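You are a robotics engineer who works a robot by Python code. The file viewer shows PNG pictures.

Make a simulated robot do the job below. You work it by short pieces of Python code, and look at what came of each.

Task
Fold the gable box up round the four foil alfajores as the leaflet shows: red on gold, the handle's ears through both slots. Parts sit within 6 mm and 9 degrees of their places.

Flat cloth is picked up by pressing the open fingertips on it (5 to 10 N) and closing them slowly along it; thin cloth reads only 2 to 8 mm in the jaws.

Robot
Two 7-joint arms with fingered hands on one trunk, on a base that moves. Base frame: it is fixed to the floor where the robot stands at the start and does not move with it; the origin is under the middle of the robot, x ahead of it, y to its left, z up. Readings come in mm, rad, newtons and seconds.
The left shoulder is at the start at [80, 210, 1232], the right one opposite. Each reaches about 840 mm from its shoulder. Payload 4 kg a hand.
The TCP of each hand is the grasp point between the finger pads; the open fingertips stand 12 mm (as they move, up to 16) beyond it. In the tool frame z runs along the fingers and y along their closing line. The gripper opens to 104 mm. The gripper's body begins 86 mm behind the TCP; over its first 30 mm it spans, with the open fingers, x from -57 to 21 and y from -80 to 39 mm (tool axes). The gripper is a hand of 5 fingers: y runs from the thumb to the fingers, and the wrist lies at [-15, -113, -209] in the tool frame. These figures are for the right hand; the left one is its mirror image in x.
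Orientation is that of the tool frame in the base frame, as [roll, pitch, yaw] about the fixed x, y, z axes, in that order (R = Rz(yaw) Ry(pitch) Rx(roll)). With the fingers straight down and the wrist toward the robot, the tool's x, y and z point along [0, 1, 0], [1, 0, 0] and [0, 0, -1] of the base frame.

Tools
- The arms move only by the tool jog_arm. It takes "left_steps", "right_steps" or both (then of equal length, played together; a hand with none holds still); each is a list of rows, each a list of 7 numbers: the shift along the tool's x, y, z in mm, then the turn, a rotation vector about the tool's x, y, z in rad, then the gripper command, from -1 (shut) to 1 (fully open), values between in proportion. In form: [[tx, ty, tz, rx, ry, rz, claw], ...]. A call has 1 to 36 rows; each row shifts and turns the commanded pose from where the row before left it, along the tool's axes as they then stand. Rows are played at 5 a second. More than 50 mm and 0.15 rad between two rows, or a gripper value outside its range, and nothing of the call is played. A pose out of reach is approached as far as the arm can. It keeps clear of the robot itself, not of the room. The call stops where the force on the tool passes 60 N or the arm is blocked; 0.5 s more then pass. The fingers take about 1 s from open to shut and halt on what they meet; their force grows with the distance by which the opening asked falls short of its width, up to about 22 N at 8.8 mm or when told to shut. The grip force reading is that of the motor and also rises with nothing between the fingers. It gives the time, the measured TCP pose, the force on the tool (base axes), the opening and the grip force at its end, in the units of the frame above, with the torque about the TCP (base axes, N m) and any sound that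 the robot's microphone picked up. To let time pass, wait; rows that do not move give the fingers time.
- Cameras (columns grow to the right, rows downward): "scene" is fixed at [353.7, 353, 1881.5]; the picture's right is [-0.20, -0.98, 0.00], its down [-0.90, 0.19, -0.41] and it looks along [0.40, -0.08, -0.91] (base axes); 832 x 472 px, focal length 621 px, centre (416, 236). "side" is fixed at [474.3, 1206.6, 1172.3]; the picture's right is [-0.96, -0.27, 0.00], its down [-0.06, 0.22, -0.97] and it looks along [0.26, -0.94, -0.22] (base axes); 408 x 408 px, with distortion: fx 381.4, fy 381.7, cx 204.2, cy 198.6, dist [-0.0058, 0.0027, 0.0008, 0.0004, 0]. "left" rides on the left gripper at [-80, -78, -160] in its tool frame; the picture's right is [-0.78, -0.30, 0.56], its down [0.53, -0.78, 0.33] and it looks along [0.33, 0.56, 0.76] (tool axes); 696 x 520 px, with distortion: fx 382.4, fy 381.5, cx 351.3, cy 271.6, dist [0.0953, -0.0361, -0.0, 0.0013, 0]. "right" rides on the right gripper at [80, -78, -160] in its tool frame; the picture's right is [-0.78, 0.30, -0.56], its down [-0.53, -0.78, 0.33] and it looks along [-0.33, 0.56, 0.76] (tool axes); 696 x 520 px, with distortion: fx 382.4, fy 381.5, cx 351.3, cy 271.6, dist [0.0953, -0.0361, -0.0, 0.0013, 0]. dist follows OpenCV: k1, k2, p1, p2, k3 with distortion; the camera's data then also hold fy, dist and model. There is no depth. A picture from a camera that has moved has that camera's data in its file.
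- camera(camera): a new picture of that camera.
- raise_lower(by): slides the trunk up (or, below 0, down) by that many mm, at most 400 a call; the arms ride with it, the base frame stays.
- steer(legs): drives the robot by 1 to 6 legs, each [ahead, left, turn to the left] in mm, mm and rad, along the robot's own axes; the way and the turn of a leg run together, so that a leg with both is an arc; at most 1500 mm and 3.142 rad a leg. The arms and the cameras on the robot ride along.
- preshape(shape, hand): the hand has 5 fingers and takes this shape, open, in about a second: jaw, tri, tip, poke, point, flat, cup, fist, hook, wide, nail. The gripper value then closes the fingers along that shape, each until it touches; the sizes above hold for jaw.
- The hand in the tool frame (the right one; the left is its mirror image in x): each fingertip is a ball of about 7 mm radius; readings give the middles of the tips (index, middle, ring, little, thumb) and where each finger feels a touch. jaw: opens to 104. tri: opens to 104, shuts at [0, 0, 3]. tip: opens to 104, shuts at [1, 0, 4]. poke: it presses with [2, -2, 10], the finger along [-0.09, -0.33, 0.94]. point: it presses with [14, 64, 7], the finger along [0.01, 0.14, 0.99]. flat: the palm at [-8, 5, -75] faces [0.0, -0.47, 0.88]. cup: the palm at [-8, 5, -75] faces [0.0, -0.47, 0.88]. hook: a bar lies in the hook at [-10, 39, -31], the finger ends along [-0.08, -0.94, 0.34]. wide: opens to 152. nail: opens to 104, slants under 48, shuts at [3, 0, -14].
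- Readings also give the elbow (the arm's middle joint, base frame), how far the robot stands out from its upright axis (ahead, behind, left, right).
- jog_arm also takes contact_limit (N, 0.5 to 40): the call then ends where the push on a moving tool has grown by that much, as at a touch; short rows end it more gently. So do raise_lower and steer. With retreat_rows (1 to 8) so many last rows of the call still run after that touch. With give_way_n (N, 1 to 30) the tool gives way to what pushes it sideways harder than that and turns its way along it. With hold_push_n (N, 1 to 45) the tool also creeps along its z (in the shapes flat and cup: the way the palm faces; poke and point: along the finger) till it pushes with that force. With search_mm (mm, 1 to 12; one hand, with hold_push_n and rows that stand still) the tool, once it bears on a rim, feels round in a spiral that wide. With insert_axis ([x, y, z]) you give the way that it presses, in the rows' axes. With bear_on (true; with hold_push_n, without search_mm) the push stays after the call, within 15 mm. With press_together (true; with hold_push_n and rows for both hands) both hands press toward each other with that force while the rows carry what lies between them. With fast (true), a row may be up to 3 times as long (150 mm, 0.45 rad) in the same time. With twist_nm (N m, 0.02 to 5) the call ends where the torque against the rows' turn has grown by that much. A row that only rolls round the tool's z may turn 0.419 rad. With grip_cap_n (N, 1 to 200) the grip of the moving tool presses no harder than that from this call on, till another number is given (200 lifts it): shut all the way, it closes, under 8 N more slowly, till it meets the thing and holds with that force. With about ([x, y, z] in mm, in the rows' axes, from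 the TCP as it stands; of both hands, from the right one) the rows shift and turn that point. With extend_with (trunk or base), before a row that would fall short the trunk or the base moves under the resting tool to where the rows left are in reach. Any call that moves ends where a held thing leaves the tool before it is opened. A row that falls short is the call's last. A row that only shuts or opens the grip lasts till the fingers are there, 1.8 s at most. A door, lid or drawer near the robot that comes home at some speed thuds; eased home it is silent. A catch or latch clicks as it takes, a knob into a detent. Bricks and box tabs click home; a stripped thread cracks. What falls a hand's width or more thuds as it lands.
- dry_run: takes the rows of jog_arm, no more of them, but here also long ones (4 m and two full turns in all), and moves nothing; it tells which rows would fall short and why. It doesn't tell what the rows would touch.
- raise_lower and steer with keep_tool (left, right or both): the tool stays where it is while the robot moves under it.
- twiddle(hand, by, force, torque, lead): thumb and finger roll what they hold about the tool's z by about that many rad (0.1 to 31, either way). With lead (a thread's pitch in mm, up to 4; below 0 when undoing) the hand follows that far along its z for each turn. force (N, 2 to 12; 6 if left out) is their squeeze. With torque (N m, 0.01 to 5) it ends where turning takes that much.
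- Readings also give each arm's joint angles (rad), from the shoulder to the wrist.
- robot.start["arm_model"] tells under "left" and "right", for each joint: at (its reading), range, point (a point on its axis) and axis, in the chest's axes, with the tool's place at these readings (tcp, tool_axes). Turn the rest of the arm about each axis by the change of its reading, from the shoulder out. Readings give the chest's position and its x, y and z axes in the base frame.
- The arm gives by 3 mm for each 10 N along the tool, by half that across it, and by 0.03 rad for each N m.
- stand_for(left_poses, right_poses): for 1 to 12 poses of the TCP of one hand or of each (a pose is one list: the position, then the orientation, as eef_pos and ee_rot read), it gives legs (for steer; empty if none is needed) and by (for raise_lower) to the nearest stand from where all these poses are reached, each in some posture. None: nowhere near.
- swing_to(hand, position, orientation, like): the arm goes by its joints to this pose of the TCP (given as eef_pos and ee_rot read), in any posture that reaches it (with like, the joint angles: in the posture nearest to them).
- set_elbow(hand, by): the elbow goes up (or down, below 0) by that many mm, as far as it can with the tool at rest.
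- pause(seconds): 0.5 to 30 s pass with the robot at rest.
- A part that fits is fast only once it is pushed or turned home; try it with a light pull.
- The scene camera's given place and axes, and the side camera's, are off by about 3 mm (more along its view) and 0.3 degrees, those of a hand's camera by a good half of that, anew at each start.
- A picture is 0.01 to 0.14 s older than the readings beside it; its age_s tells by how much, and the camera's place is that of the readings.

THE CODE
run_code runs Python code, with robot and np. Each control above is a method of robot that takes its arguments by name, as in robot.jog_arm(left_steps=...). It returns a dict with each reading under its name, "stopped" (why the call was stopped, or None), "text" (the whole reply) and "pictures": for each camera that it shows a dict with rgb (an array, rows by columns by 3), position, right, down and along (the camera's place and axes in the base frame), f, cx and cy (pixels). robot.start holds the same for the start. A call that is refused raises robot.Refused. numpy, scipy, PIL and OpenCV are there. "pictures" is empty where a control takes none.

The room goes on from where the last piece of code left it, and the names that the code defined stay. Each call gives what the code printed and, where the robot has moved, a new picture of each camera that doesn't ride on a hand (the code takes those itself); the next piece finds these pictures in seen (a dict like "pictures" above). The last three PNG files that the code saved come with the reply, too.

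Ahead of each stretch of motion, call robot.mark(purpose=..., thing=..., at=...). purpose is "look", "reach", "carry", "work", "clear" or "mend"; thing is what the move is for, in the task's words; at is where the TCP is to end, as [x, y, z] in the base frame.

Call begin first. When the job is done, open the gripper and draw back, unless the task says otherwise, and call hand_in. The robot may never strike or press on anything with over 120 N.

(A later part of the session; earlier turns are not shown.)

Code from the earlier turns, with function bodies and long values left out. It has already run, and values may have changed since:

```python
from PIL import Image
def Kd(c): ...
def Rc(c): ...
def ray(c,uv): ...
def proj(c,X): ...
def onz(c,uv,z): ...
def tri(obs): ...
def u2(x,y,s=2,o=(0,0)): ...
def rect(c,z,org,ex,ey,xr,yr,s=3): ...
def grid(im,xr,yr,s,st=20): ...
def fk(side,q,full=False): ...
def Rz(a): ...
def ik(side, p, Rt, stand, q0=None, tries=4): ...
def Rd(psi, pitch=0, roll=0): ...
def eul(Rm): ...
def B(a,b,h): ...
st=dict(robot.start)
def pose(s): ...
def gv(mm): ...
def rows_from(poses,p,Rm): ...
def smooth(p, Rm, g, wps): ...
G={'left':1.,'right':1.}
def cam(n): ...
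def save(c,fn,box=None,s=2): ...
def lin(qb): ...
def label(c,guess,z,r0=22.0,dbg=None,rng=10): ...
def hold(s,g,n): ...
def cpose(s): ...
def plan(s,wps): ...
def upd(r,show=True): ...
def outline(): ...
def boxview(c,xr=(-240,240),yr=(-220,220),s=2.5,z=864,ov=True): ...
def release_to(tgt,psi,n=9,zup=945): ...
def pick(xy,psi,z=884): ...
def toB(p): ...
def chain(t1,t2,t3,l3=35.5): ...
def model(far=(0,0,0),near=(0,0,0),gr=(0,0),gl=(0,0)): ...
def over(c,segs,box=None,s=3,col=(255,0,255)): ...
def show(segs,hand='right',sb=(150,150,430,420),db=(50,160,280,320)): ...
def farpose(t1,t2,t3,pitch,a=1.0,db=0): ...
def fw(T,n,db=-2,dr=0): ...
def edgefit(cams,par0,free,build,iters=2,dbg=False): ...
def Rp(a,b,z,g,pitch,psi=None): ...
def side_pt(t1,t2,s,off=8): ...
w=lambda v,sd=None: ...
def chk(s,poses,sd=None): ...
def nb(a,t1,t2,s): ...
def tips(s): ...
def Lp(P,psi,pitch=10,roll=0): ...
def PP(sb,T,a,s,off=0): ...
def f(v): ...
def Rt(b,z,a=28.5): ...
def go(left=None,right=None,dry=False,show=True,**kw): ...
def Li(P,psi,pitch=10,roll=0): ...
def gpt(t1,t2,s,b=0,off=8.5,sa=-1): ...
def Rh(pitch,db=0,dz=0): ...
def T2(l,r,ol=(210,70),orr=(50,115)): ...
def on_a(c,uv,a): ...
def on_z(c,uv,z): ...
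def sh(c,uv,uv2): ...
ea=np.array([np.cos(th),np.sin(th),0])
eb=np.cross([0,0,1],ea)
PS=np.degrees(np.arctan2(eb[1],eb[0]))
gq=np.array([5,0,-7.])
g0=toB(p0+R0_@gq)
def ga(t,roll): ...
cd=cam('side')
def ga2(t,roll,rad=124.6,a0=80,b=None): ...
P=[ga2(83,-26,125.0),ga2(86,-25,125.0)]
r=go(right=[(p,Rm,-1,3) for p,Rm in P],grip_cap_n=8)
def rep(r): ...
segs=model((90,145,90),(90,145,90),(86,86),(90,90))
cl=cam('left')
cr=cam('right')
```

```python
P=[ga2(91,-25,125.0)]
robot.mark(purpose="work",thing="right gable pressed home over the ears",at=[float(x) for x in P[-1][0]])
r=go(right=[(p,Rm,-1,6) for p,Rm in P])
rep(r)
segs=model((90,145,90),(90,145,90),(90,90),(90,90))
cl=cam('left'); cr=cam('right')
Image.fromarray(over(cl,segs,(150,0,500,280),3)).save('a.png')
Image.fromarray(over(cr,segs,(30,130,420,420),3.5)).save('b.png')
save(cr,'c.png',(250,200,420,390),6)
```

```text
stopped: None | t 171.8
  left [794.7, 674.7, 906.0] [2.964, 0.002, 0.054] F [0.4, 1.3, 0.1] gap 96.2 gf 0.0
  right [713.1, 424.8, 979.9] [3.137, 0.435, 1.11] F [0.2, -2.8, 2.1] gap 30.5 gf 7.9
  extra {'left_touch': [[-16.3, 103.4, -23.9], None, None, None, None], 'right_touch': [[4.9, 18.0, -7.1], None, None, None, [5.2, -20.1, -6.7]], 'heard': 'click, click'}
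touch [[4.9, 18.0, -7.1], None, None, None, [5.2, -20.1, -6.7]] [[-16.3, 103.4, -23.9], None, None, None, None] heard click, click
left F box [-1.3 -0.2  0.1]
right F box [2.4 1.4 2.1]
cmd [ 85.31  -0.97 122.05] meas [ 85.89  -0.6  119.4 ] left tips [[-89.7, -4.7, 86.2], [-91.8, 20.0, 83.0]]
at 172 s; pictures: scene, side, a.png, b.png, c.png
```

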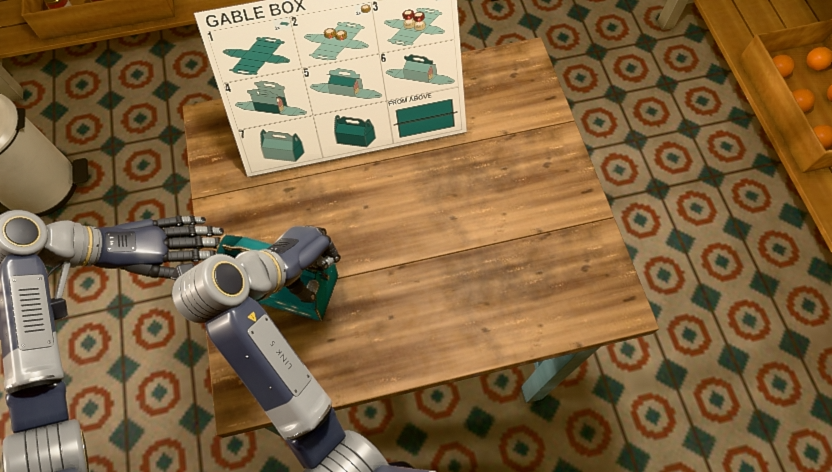

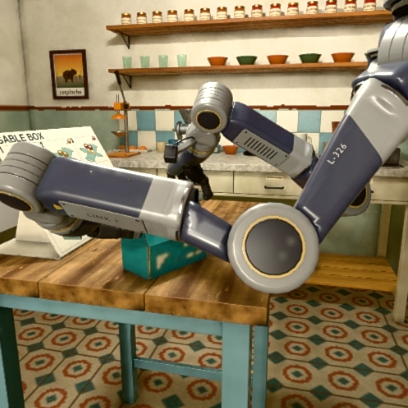

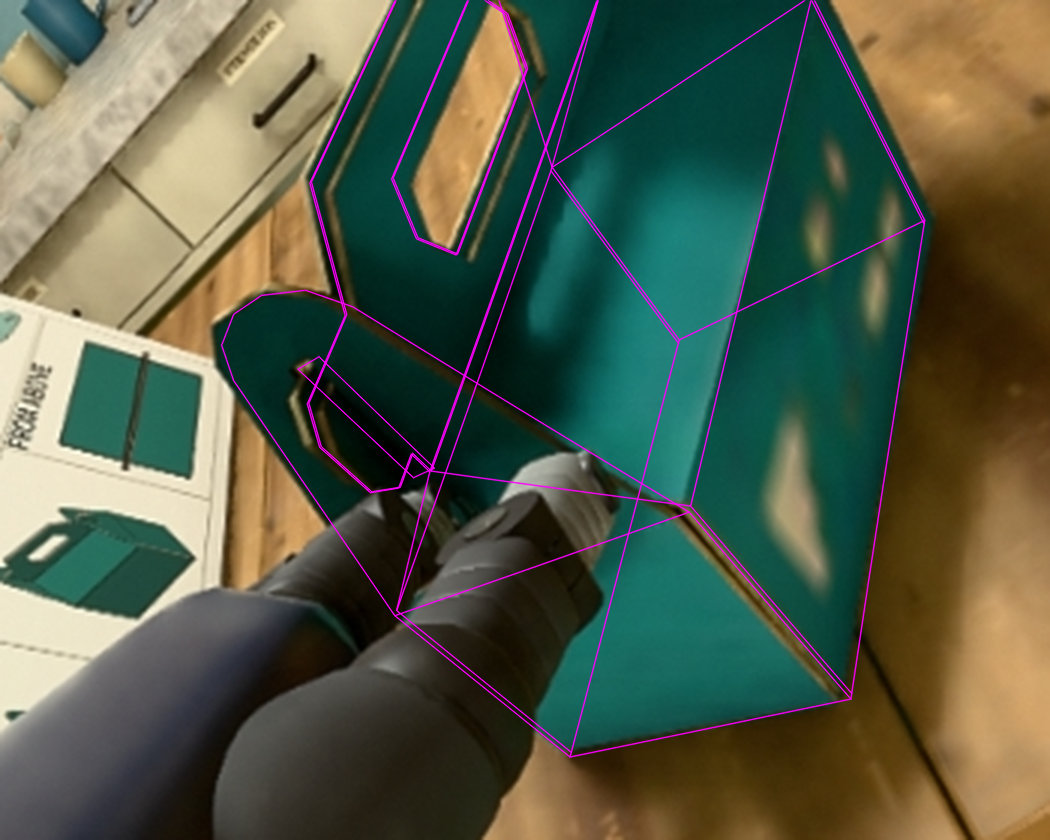

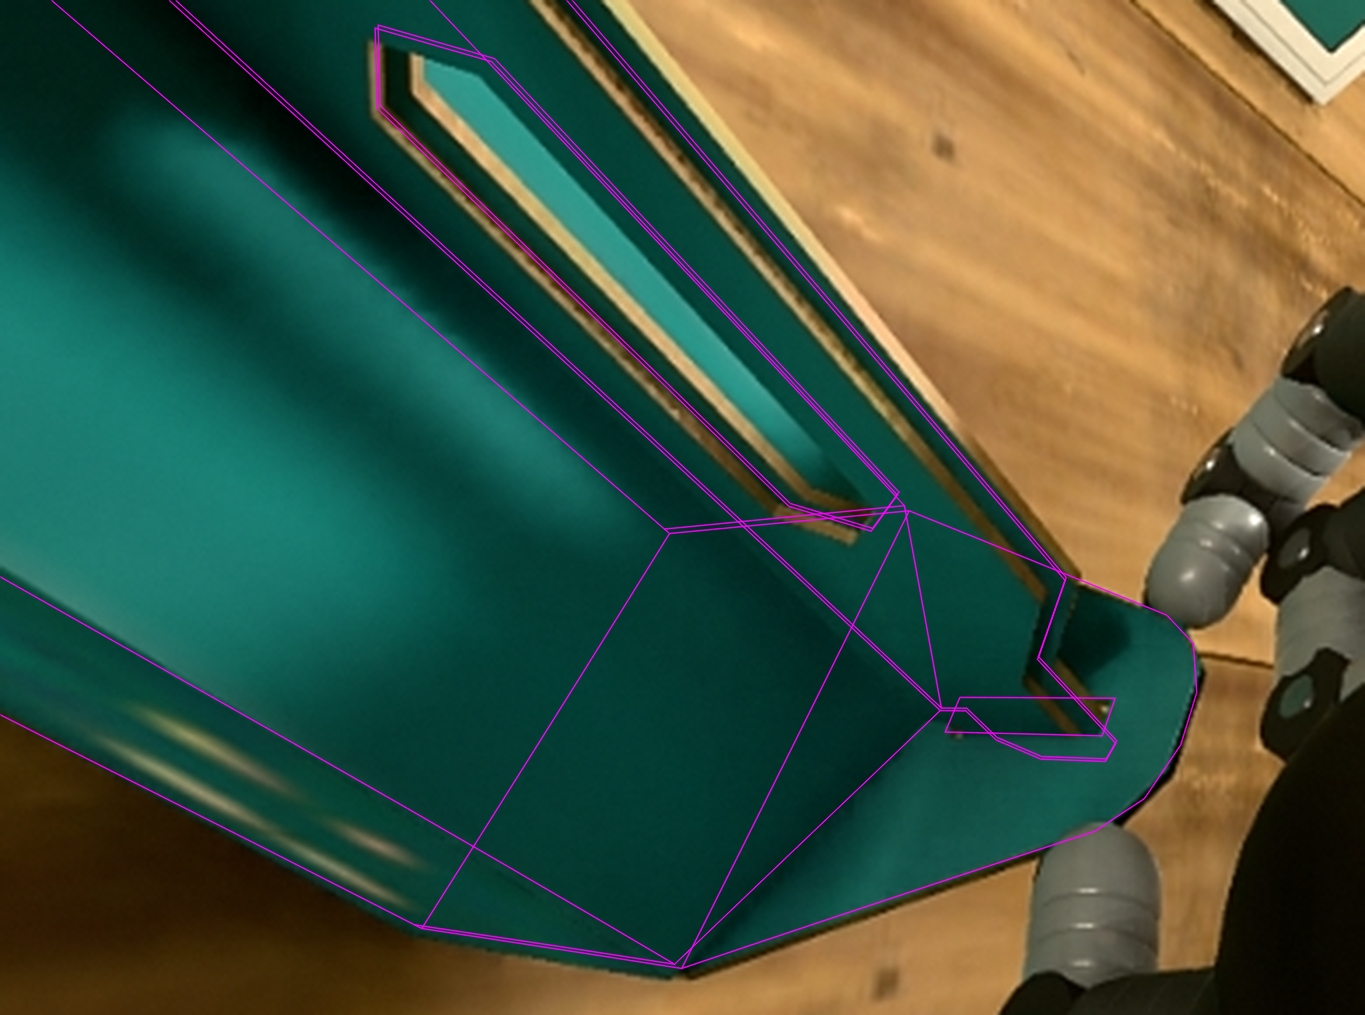

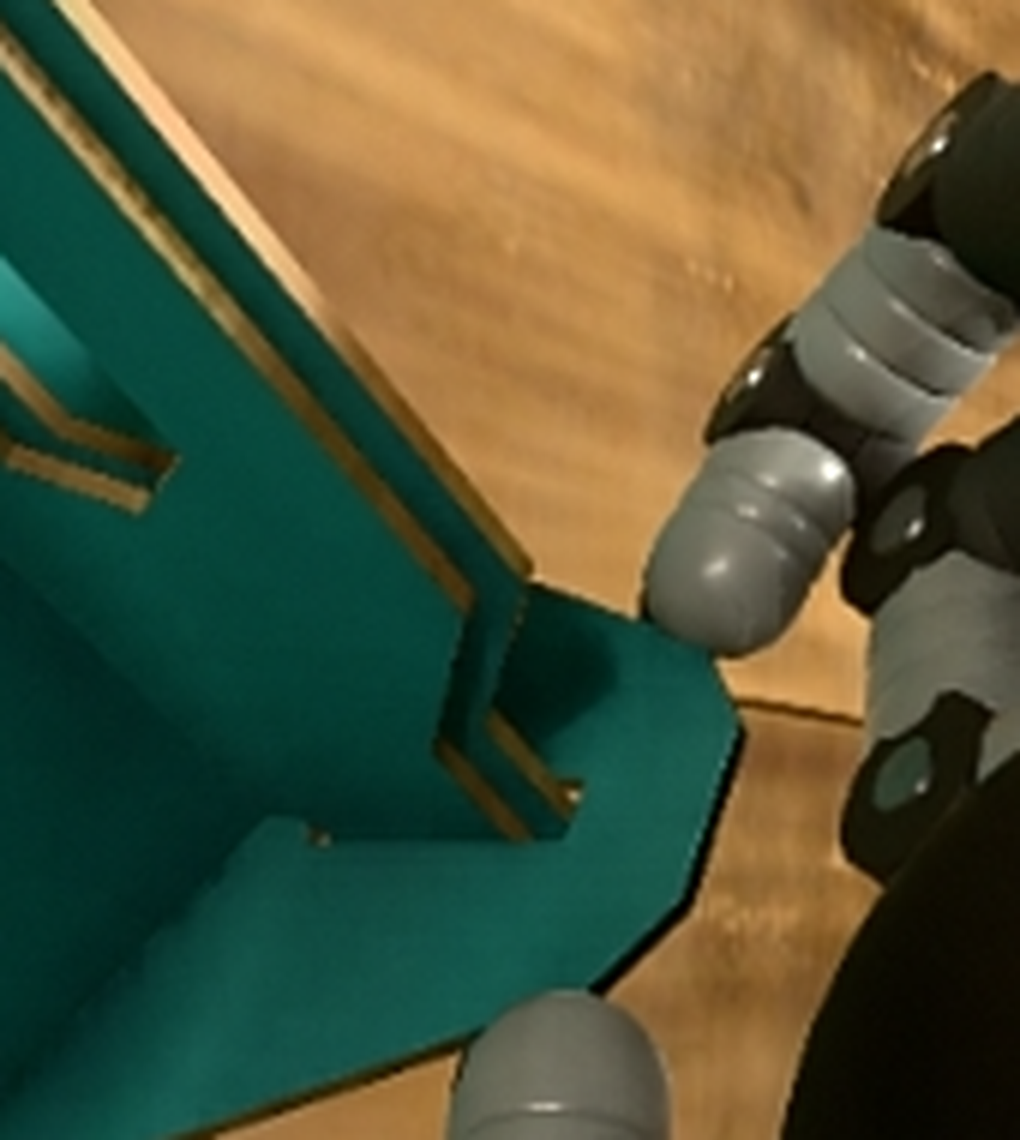

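```python
P=[ga2(89.0,-25,125.0)]
robot.mark(purpose="work",thing="light pull on the right gable",at=[float(x) for x in P[-1][0]])
r=go(right=[(p,Rm,-1,3) for p,Rm in P])
rep(r)
cl=cam('left'); cr=cam('right')
Image.fromarray(over(cl,segs,(150,0,500,280),3)).save('a.png')
Image.fromarray(over(cr,segs,(30,130,420,420),3.5)).save('b.png')
save(cr,'c.png',(250,200,420,390),6)
```

```text
stopped: None | t 172.7
  left [794.5, 674.7, 905.8] [2.964, 0.002, 0.052] F [0.3, -0.3, 0.5] gap 0.1 gf 0.1
  right [712.1, 422.9, 981.2] [3.139, 0.434, 1.112] F [0.3, 1.5, 2.8] gap 30.6 gf 7.8
  extra {'right_touch': [[5.1, 18.4, -7.2], None, None, None, [5.9, -20.0, -7.3]]}
touch [[5.1, 18.4, -7.2], None, None, None, [5.9, -20.0, -7.3]] None heard None
left F box [0.1 0.4 0.5]
right F box [-1.5 -0.4  2.8]
cmd [ 89.67  -0.97 122.05] meas [ 88.04  -0.66 120.7 ] left tips [[-89.5, -4.7, 86.9], [-91.6, 19.7, 82.8]]
at 173 s; pictures: scene, side, a.png, b.png, c.png
```

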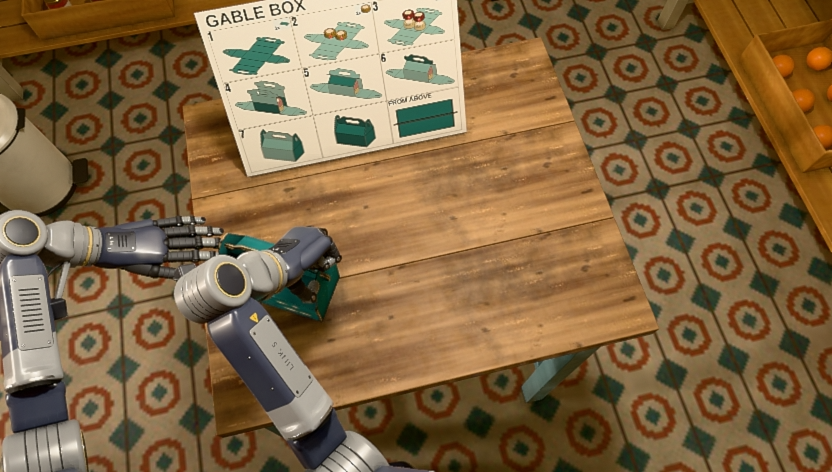

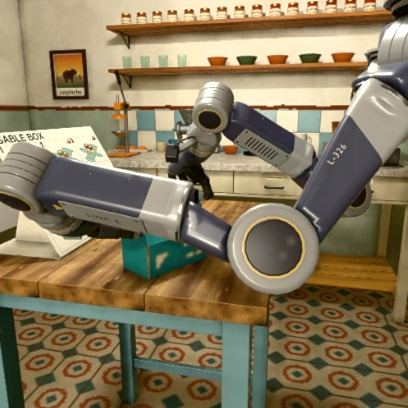

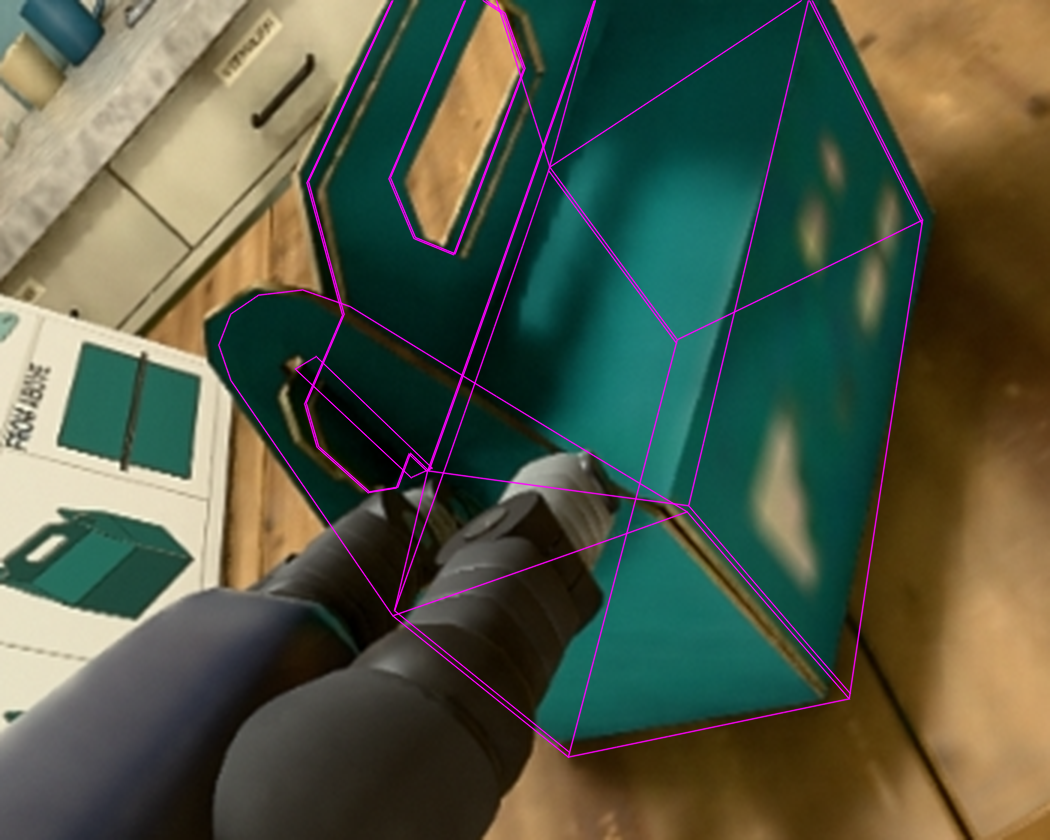

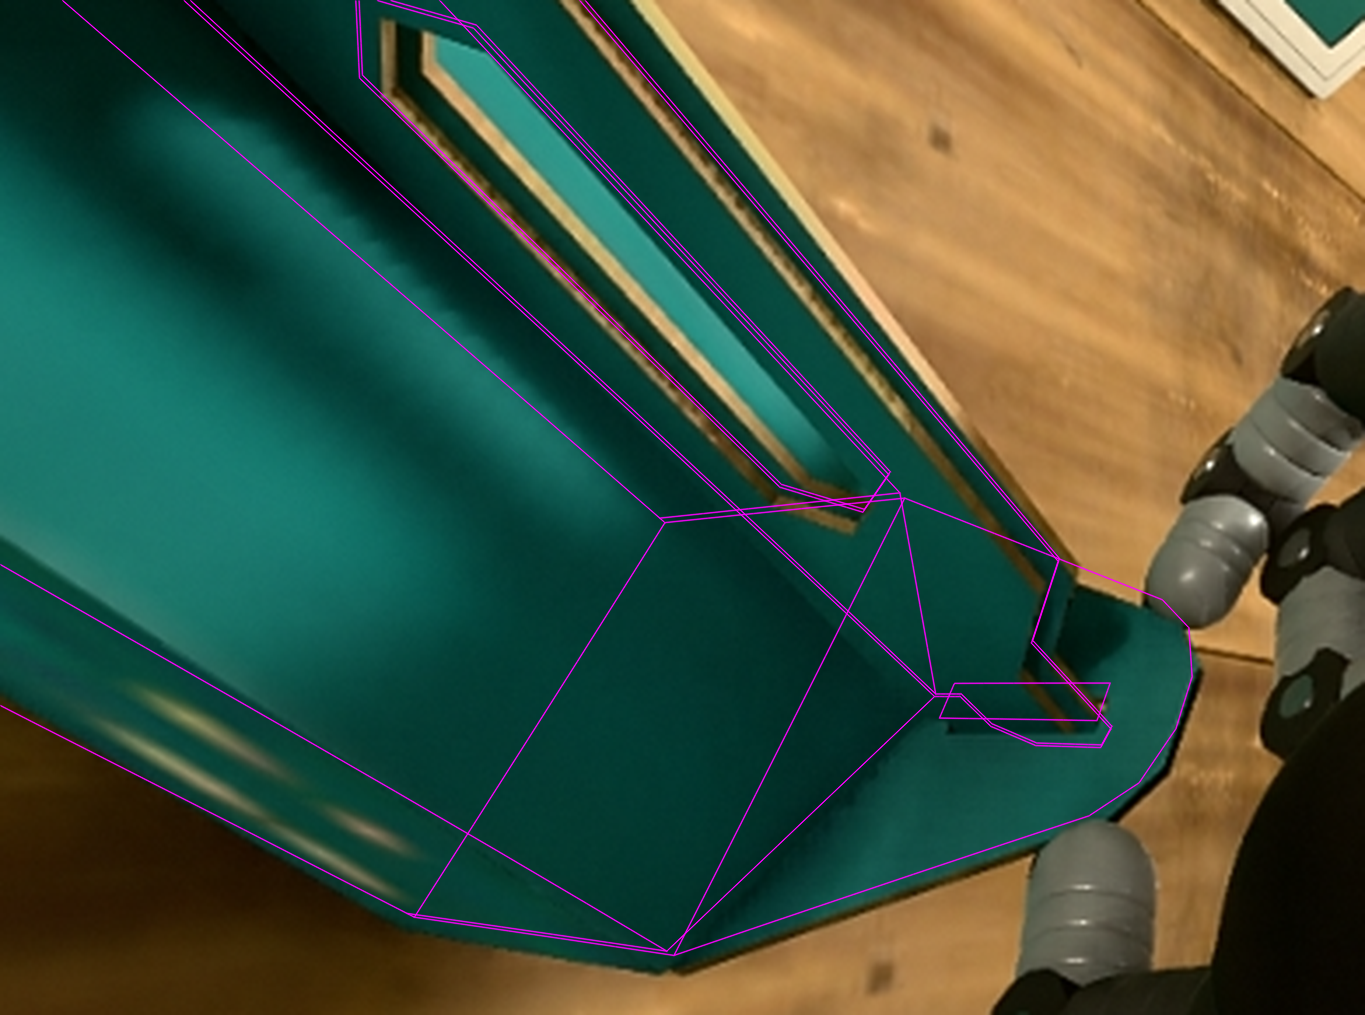

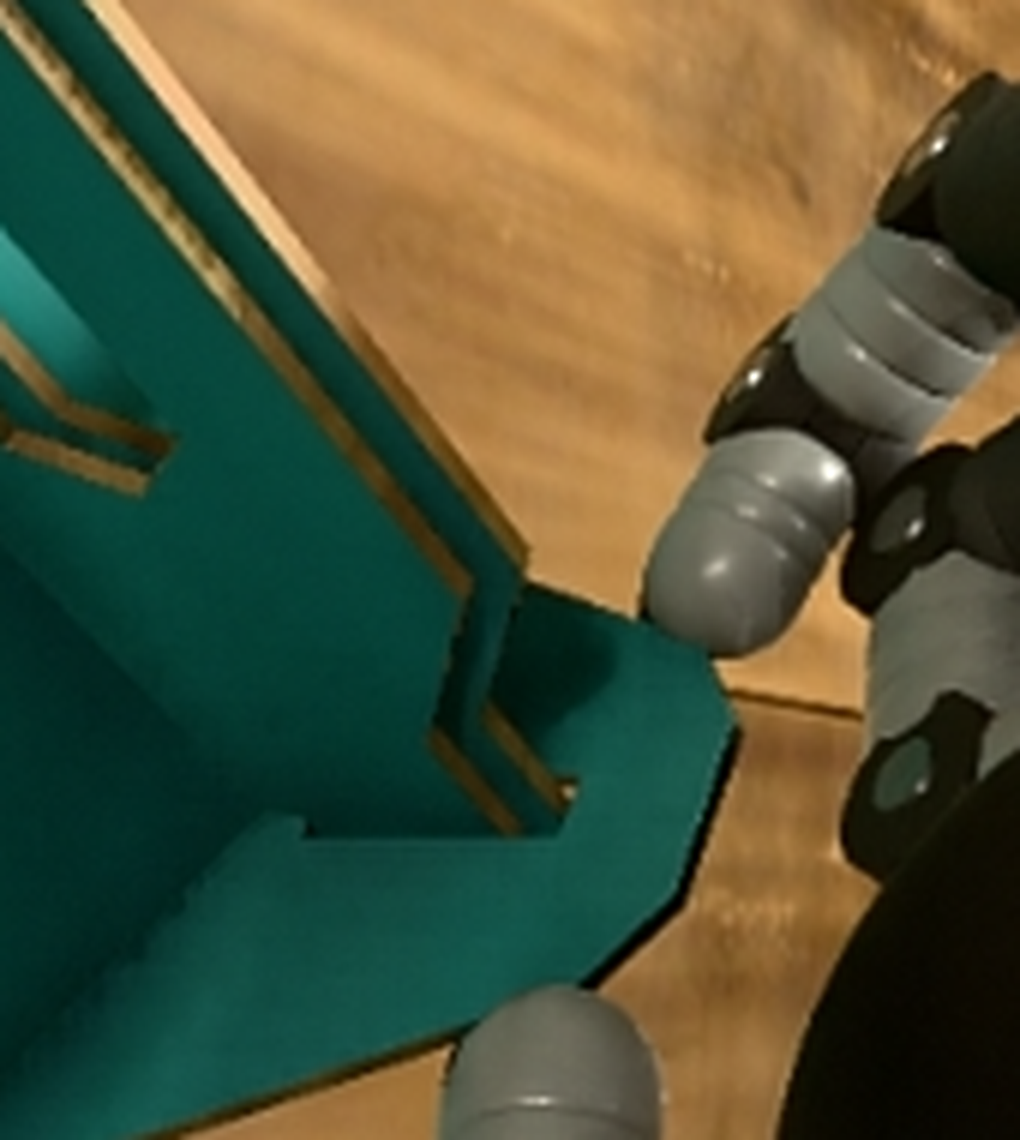

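```python
pr,Rr=cpose('right'); pl,Rl=cpose('left')
print(G,gv(44),gv(60))
RW=[(pr,Rr,gv(44),2),(pr+np.array([0,0,12])-Rr[:,2]*4,Rr,gv(62),2),(B(115,-5,175),Rd(PS,0,-18),0.7,3),(B(235,-40,215),Rd(PS+14,0,4),1,6)]
LW=[(pl,Rl,1,1),(pl+np.array([0,20,3]),Rl,1,3),(pl+np.array([-10,55,35]),Rl,1,3),(pl+np.array([-45,95,115]),Rl,1,6)]
go(left=LW,right=RW,dry=True)
chk('right',[(p,Rm) for p,Rm,_,_ in RW[1:]]); chk('left',[(p,Rm) for p,Rm,_,_ in LW[1:]])
p,Rm=RW[-1][:2]
c=dict(cr); c['position']=p+Rm@np.array([80,-78,-160.]); c['right']=Rm@np.array([-.78,.30,-.56]); c['down']=Rm@np.array([-.53,-.78,.33]); c['along']=Rm@np.array([-.33,.56,.76])
print(toB(c['position']),proj(c,np.array([B(90,0,110),B(80,0,0),B(0,0,139)])))
```

```text
{'left': 1.0, 'right': -1.0} -0.15384615384615385 0.15384615384615374
every row is in reach
left fingertips at the last pose, as now bent (base frame): [[743.0, 678.0, 1063.0], [765.0, 669.0, 1059.0], [788.0, 680.0, 1062.0], [809.0, 704.0, 1071.0], [713.0, 720.0, 1078.0]]
right fingertips at the last pose, as now bent (base frame): [[634.0, 305.0, 1086.0], [607.0, 296.0, 1130.0], [602.0, 280.0, 1135.0], [598.0, 269.0, 1139.0], [588.0, 315.0, 1086.0]]
0 [-1.02  0.83  0.41  1.36 -1.15 -1.88  0.42] elbow [ 415.  434. 1019.] wrist [ 637.  538. 1194.] tcp [712. 423. 998.]
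0 [-1.02  0.83  0.42  1.59 -1.13 -1.93  0.3 ] elbow [ 415.  433. 1019.] wrist [ 610.  493. 1239.] tcp [ 696.  401. 1036.]
0 [-1.07  0.91  0.84  2.33 -0.89 -2.   -0.41] elbow [ 411.  460. 1040.] wrist [ 489.  301. 1283.] tcp [ 612.  308. 1076.]
0 [ 0.69  0.87 -0.58  0.97  1.27 -1.74 -1.5 ] elbow [ 505.  812. 1028.] wrist [ 796.  843. 1095.] tcp [795. 696. 910.]
0 [ 0.76  0.91 -0.55  1.    1.3  -1.84 -1.49] elbow [ 503.  829. 1039.] wrist [ 786.  878. 1127.] tcp [785. 731. 942.]
0 [ 0.9   1.02 -0.58  1.14  1.45 -2.   -1.34] elbow [ 493.  866. 1063.] wrist [ 751.  918. 1207.] tcp [ 750.  771. 1022.]
[ 187.26 -132.29  380.19] [[153.57 201.61]
 [132.4  254.23]
 [ 35.89  70.15]]
at 173 s; pictures: scene, side
```

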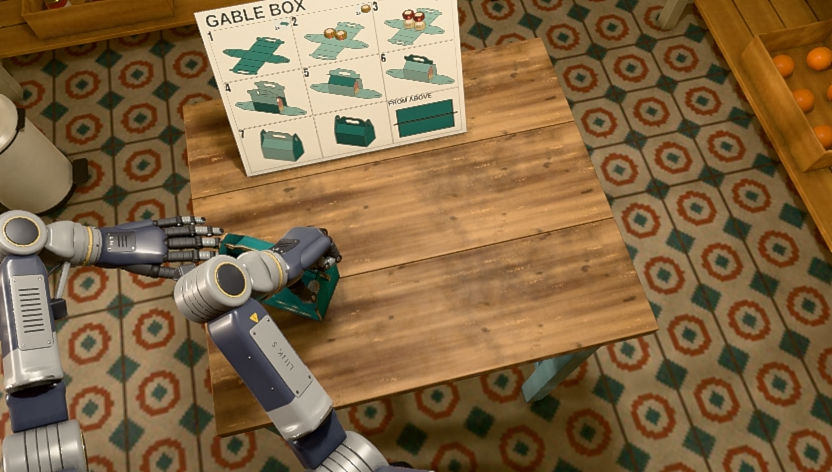

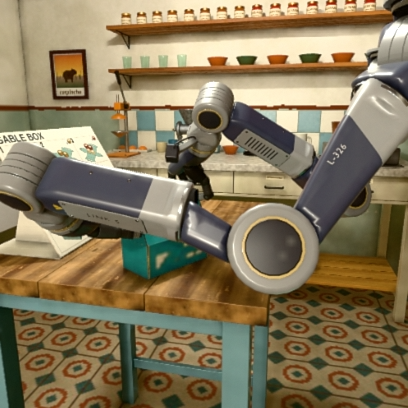

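```python
G['right']=gv(44)
RW=[(pr,Rr,gv(44),2),(pr+np.array([0,0,12])-Rr[:,2]*4,Rr,gv(60),2),(B(115,-5,175),Rd(PS,2,-18),0.7,3),(B(230,-30,205),Rd(PS+14,10,4),1,6)]
LW=[(pl,Rl,1,1),(pl+np.array([0,20,3]),Rl,1,3),(pl+np.array([-10,55,30]),Rl,1,3),(pl+np.array([-35,90,95]),Rl,1,6)]
print(np.round(np.array(plan('right',RW)),2))
robot.mark(purpose="clear",thing="the closed gable box",at=[float(x) for x in RW[-1][0]])
r=go(left=LW,right=RW)
print(r.get('heard'))
cl=cam('left'); cr=cam('right'); cs=cam('scene'); cd=cam('side')
save(cr,'a.png',(0,0,348,340),3.2)
save(cl,'b.png',None,2)
im=Image.new('RGB',(1700,800)); 
im.paste(Image.fromarray(cs['rgb'][210:340,190:370]).resize((900,650),Image.LANCZOS),(0,0))
im.paste(Image.fromarray(cd['rgb'][180:295,110:225]).resize((800,800),Image.LANCZOS),(900,0)); im.save('c.png')
```

```text
[[  0.     0.     0.     0.     0.     0.    -0.15]
 [  0.     0.     0.     0.     0.     0.    -0.15]
 [ -1.54  -0.    -5.3    0.     0.     0.    -0.  ]
 [ -3.53   0.    -9.58   0.     0.     0.     0.15]
 [ -9.14  -0.61  -9.22  -0.01   0.04   0.     0.34]
 [-15.07  -1.39  -9.12  -0.01   0.04   0.     0.52]
 [-15.26  -1.77  -6.02  -0.01   0.04   0.     0.7 ]
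 [-14.74  -2.27  -3.09  -0.03   0.07  -0.03   0.75]
 [-16.77  -3.6   -3.17  -0.03   0.07  -0.03   0.8 ]
 [-18.59  -5.06  -3.21  -0.03   0.07  -0.03   0.85]
 [-20.25  -6.66  -3.2   -0.03   0.07  -0.03   0.9 ]
 [-21.79  -8.41  -3.11  -0.03   0.07  -0.03   0.95]
 [-23.24 -10.3   -2.92  -0.03   0.07  -0.03   1.  ]]
stopped: None | t 177.0
  left [760.1, 764.2, 1001.6] [2.964, 0.002, 0.052] F [0.4, -0.8, 0.5] gap 96.0 gf 0.0
  right [622.6, 309.9, 1062.0] [2.961, -0.074, 1.362] F [0.5, 0.4, 0.6] gap 98.6 gf 0.0
None
at 177 s; pictures: scene, side, a.png, b.png, c.png
```

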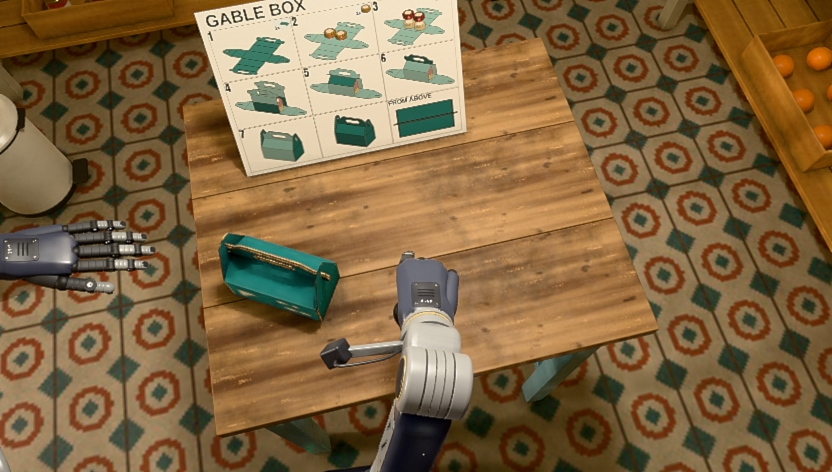

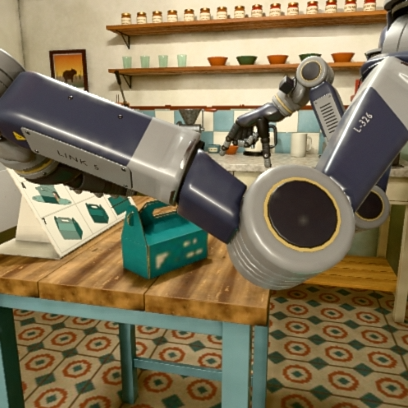

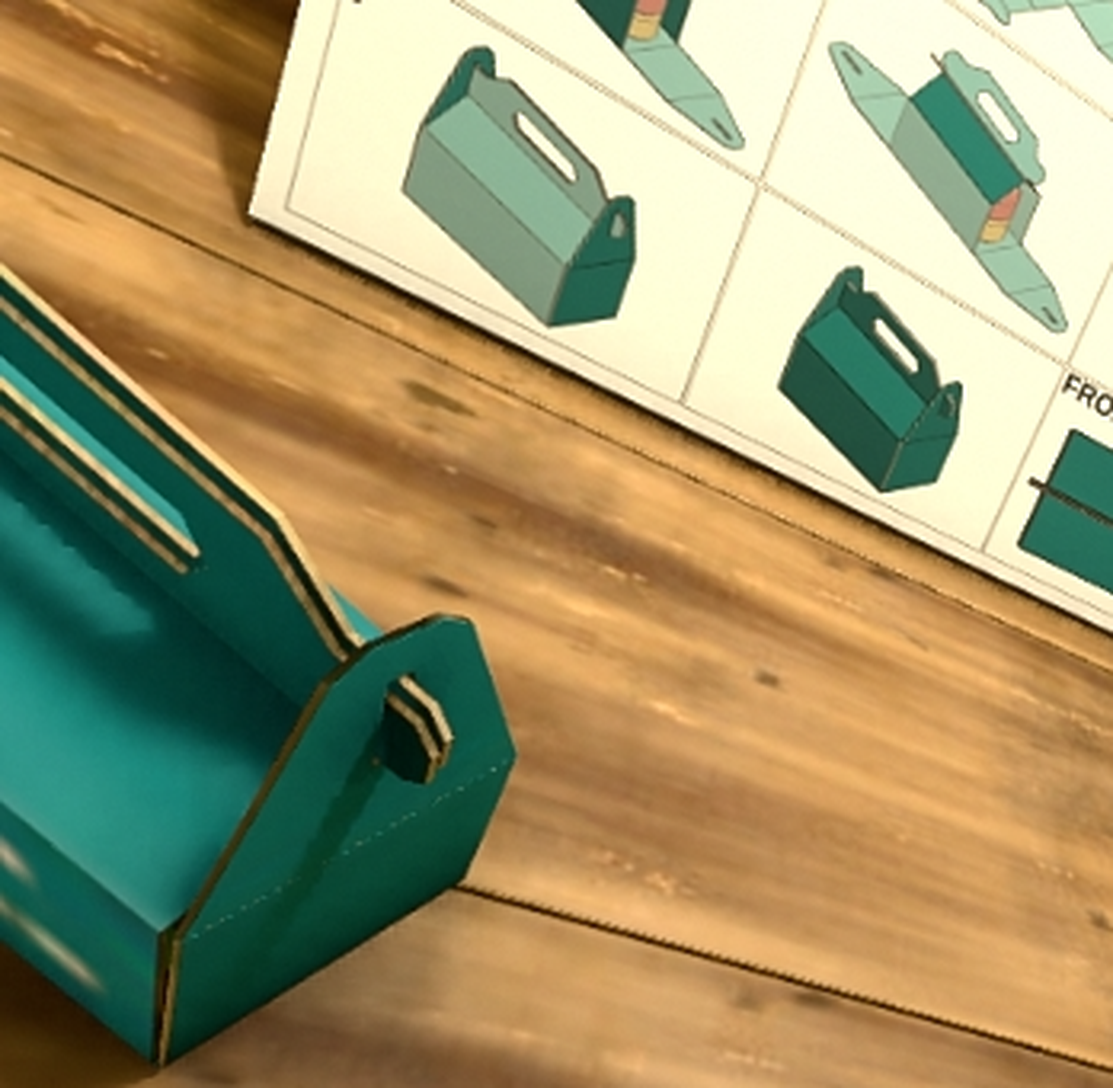

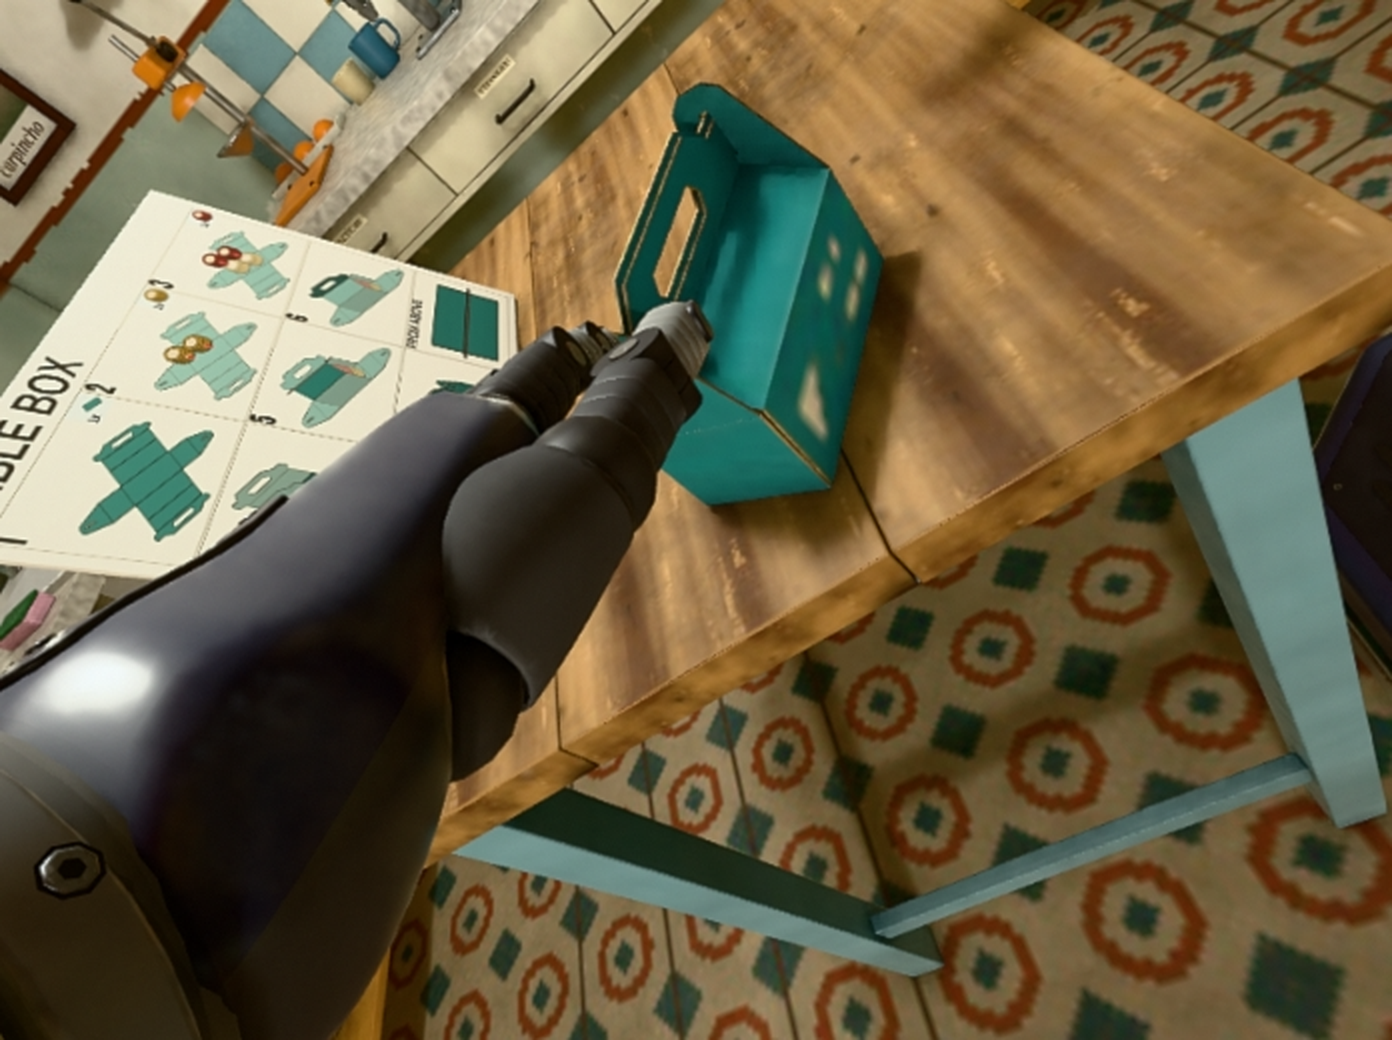

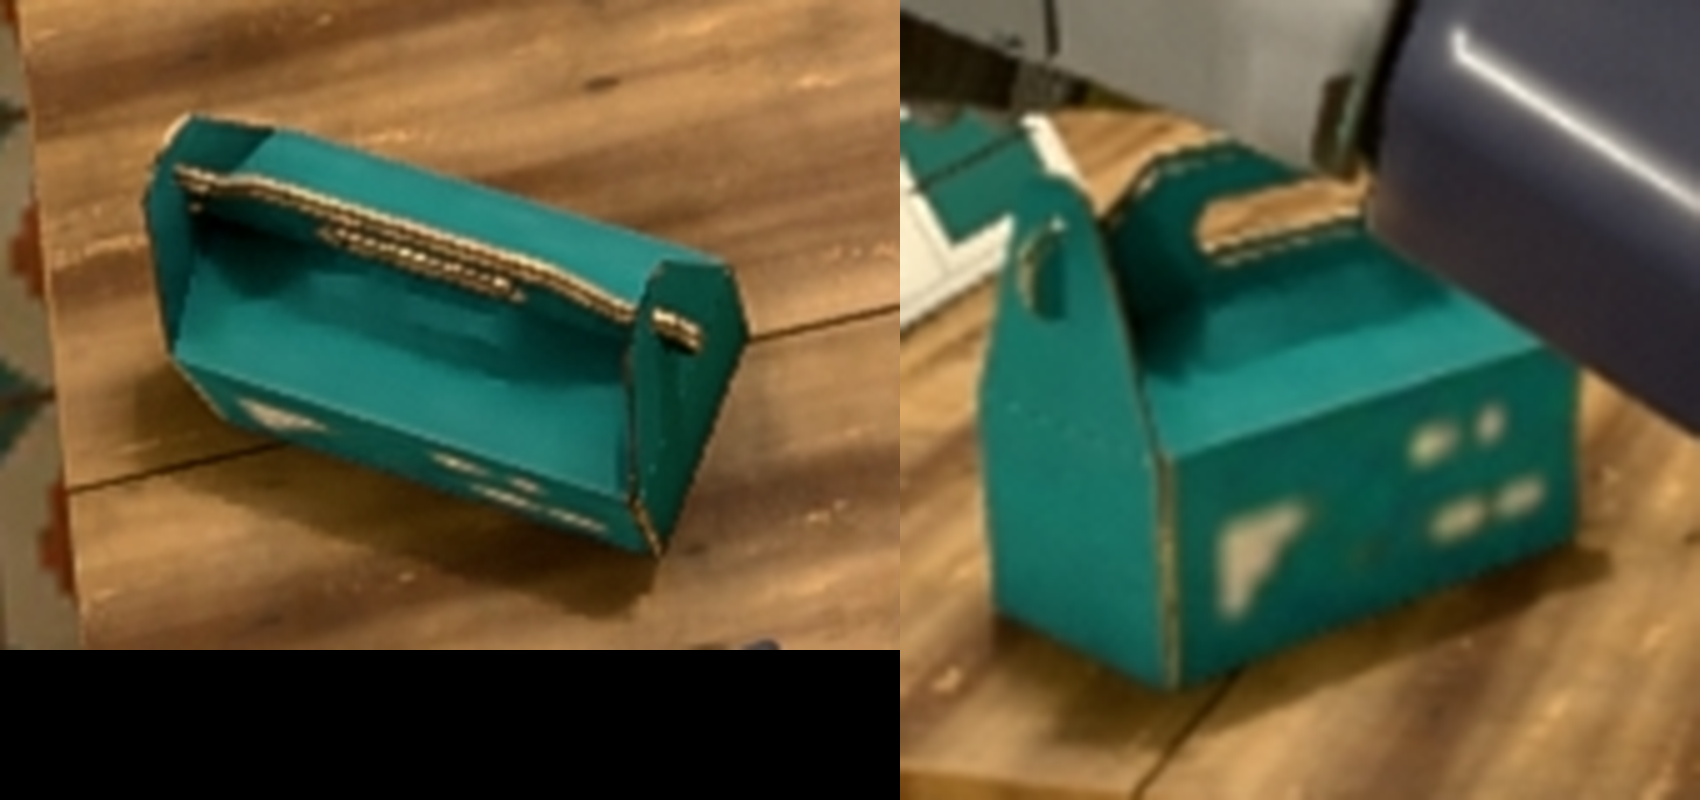

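```python
segs=model((90,145,90),(90,145,90),(90,90),(90,90))
cl=cam('left'); cr=cam('right'); cs=cam('scene'); cd=cam('side')
im=Image.new('RGB',(1700,800))
im.paste(Image.fromarray(over(cs,segs,(190,210,370,340),5)),(0,0)); im.paste(Image.fromarray(over(cd,segs,(110,180,224,294),7)),(900,0)); im.save('a.png')
im=Image.new('RGB',(1700,900))
im.paste(Image.fromarray(over(cr,segs,(0,60,210,350),3)),(0,0)); im.paste(Image.fromarray(over(cl,segs,(260,30,480,260),3.9)),(700,0)); im.save('b.png')
s0=robot.start['pictures']['scene']['rgb']
Image.fromarray(np.vstack([s0,cs['rgb']])).resize((1248,1416),Image.LANCZOS).save('c.png')
```

```text
at 177 s; pictures: a.png, b.png, c.png
```

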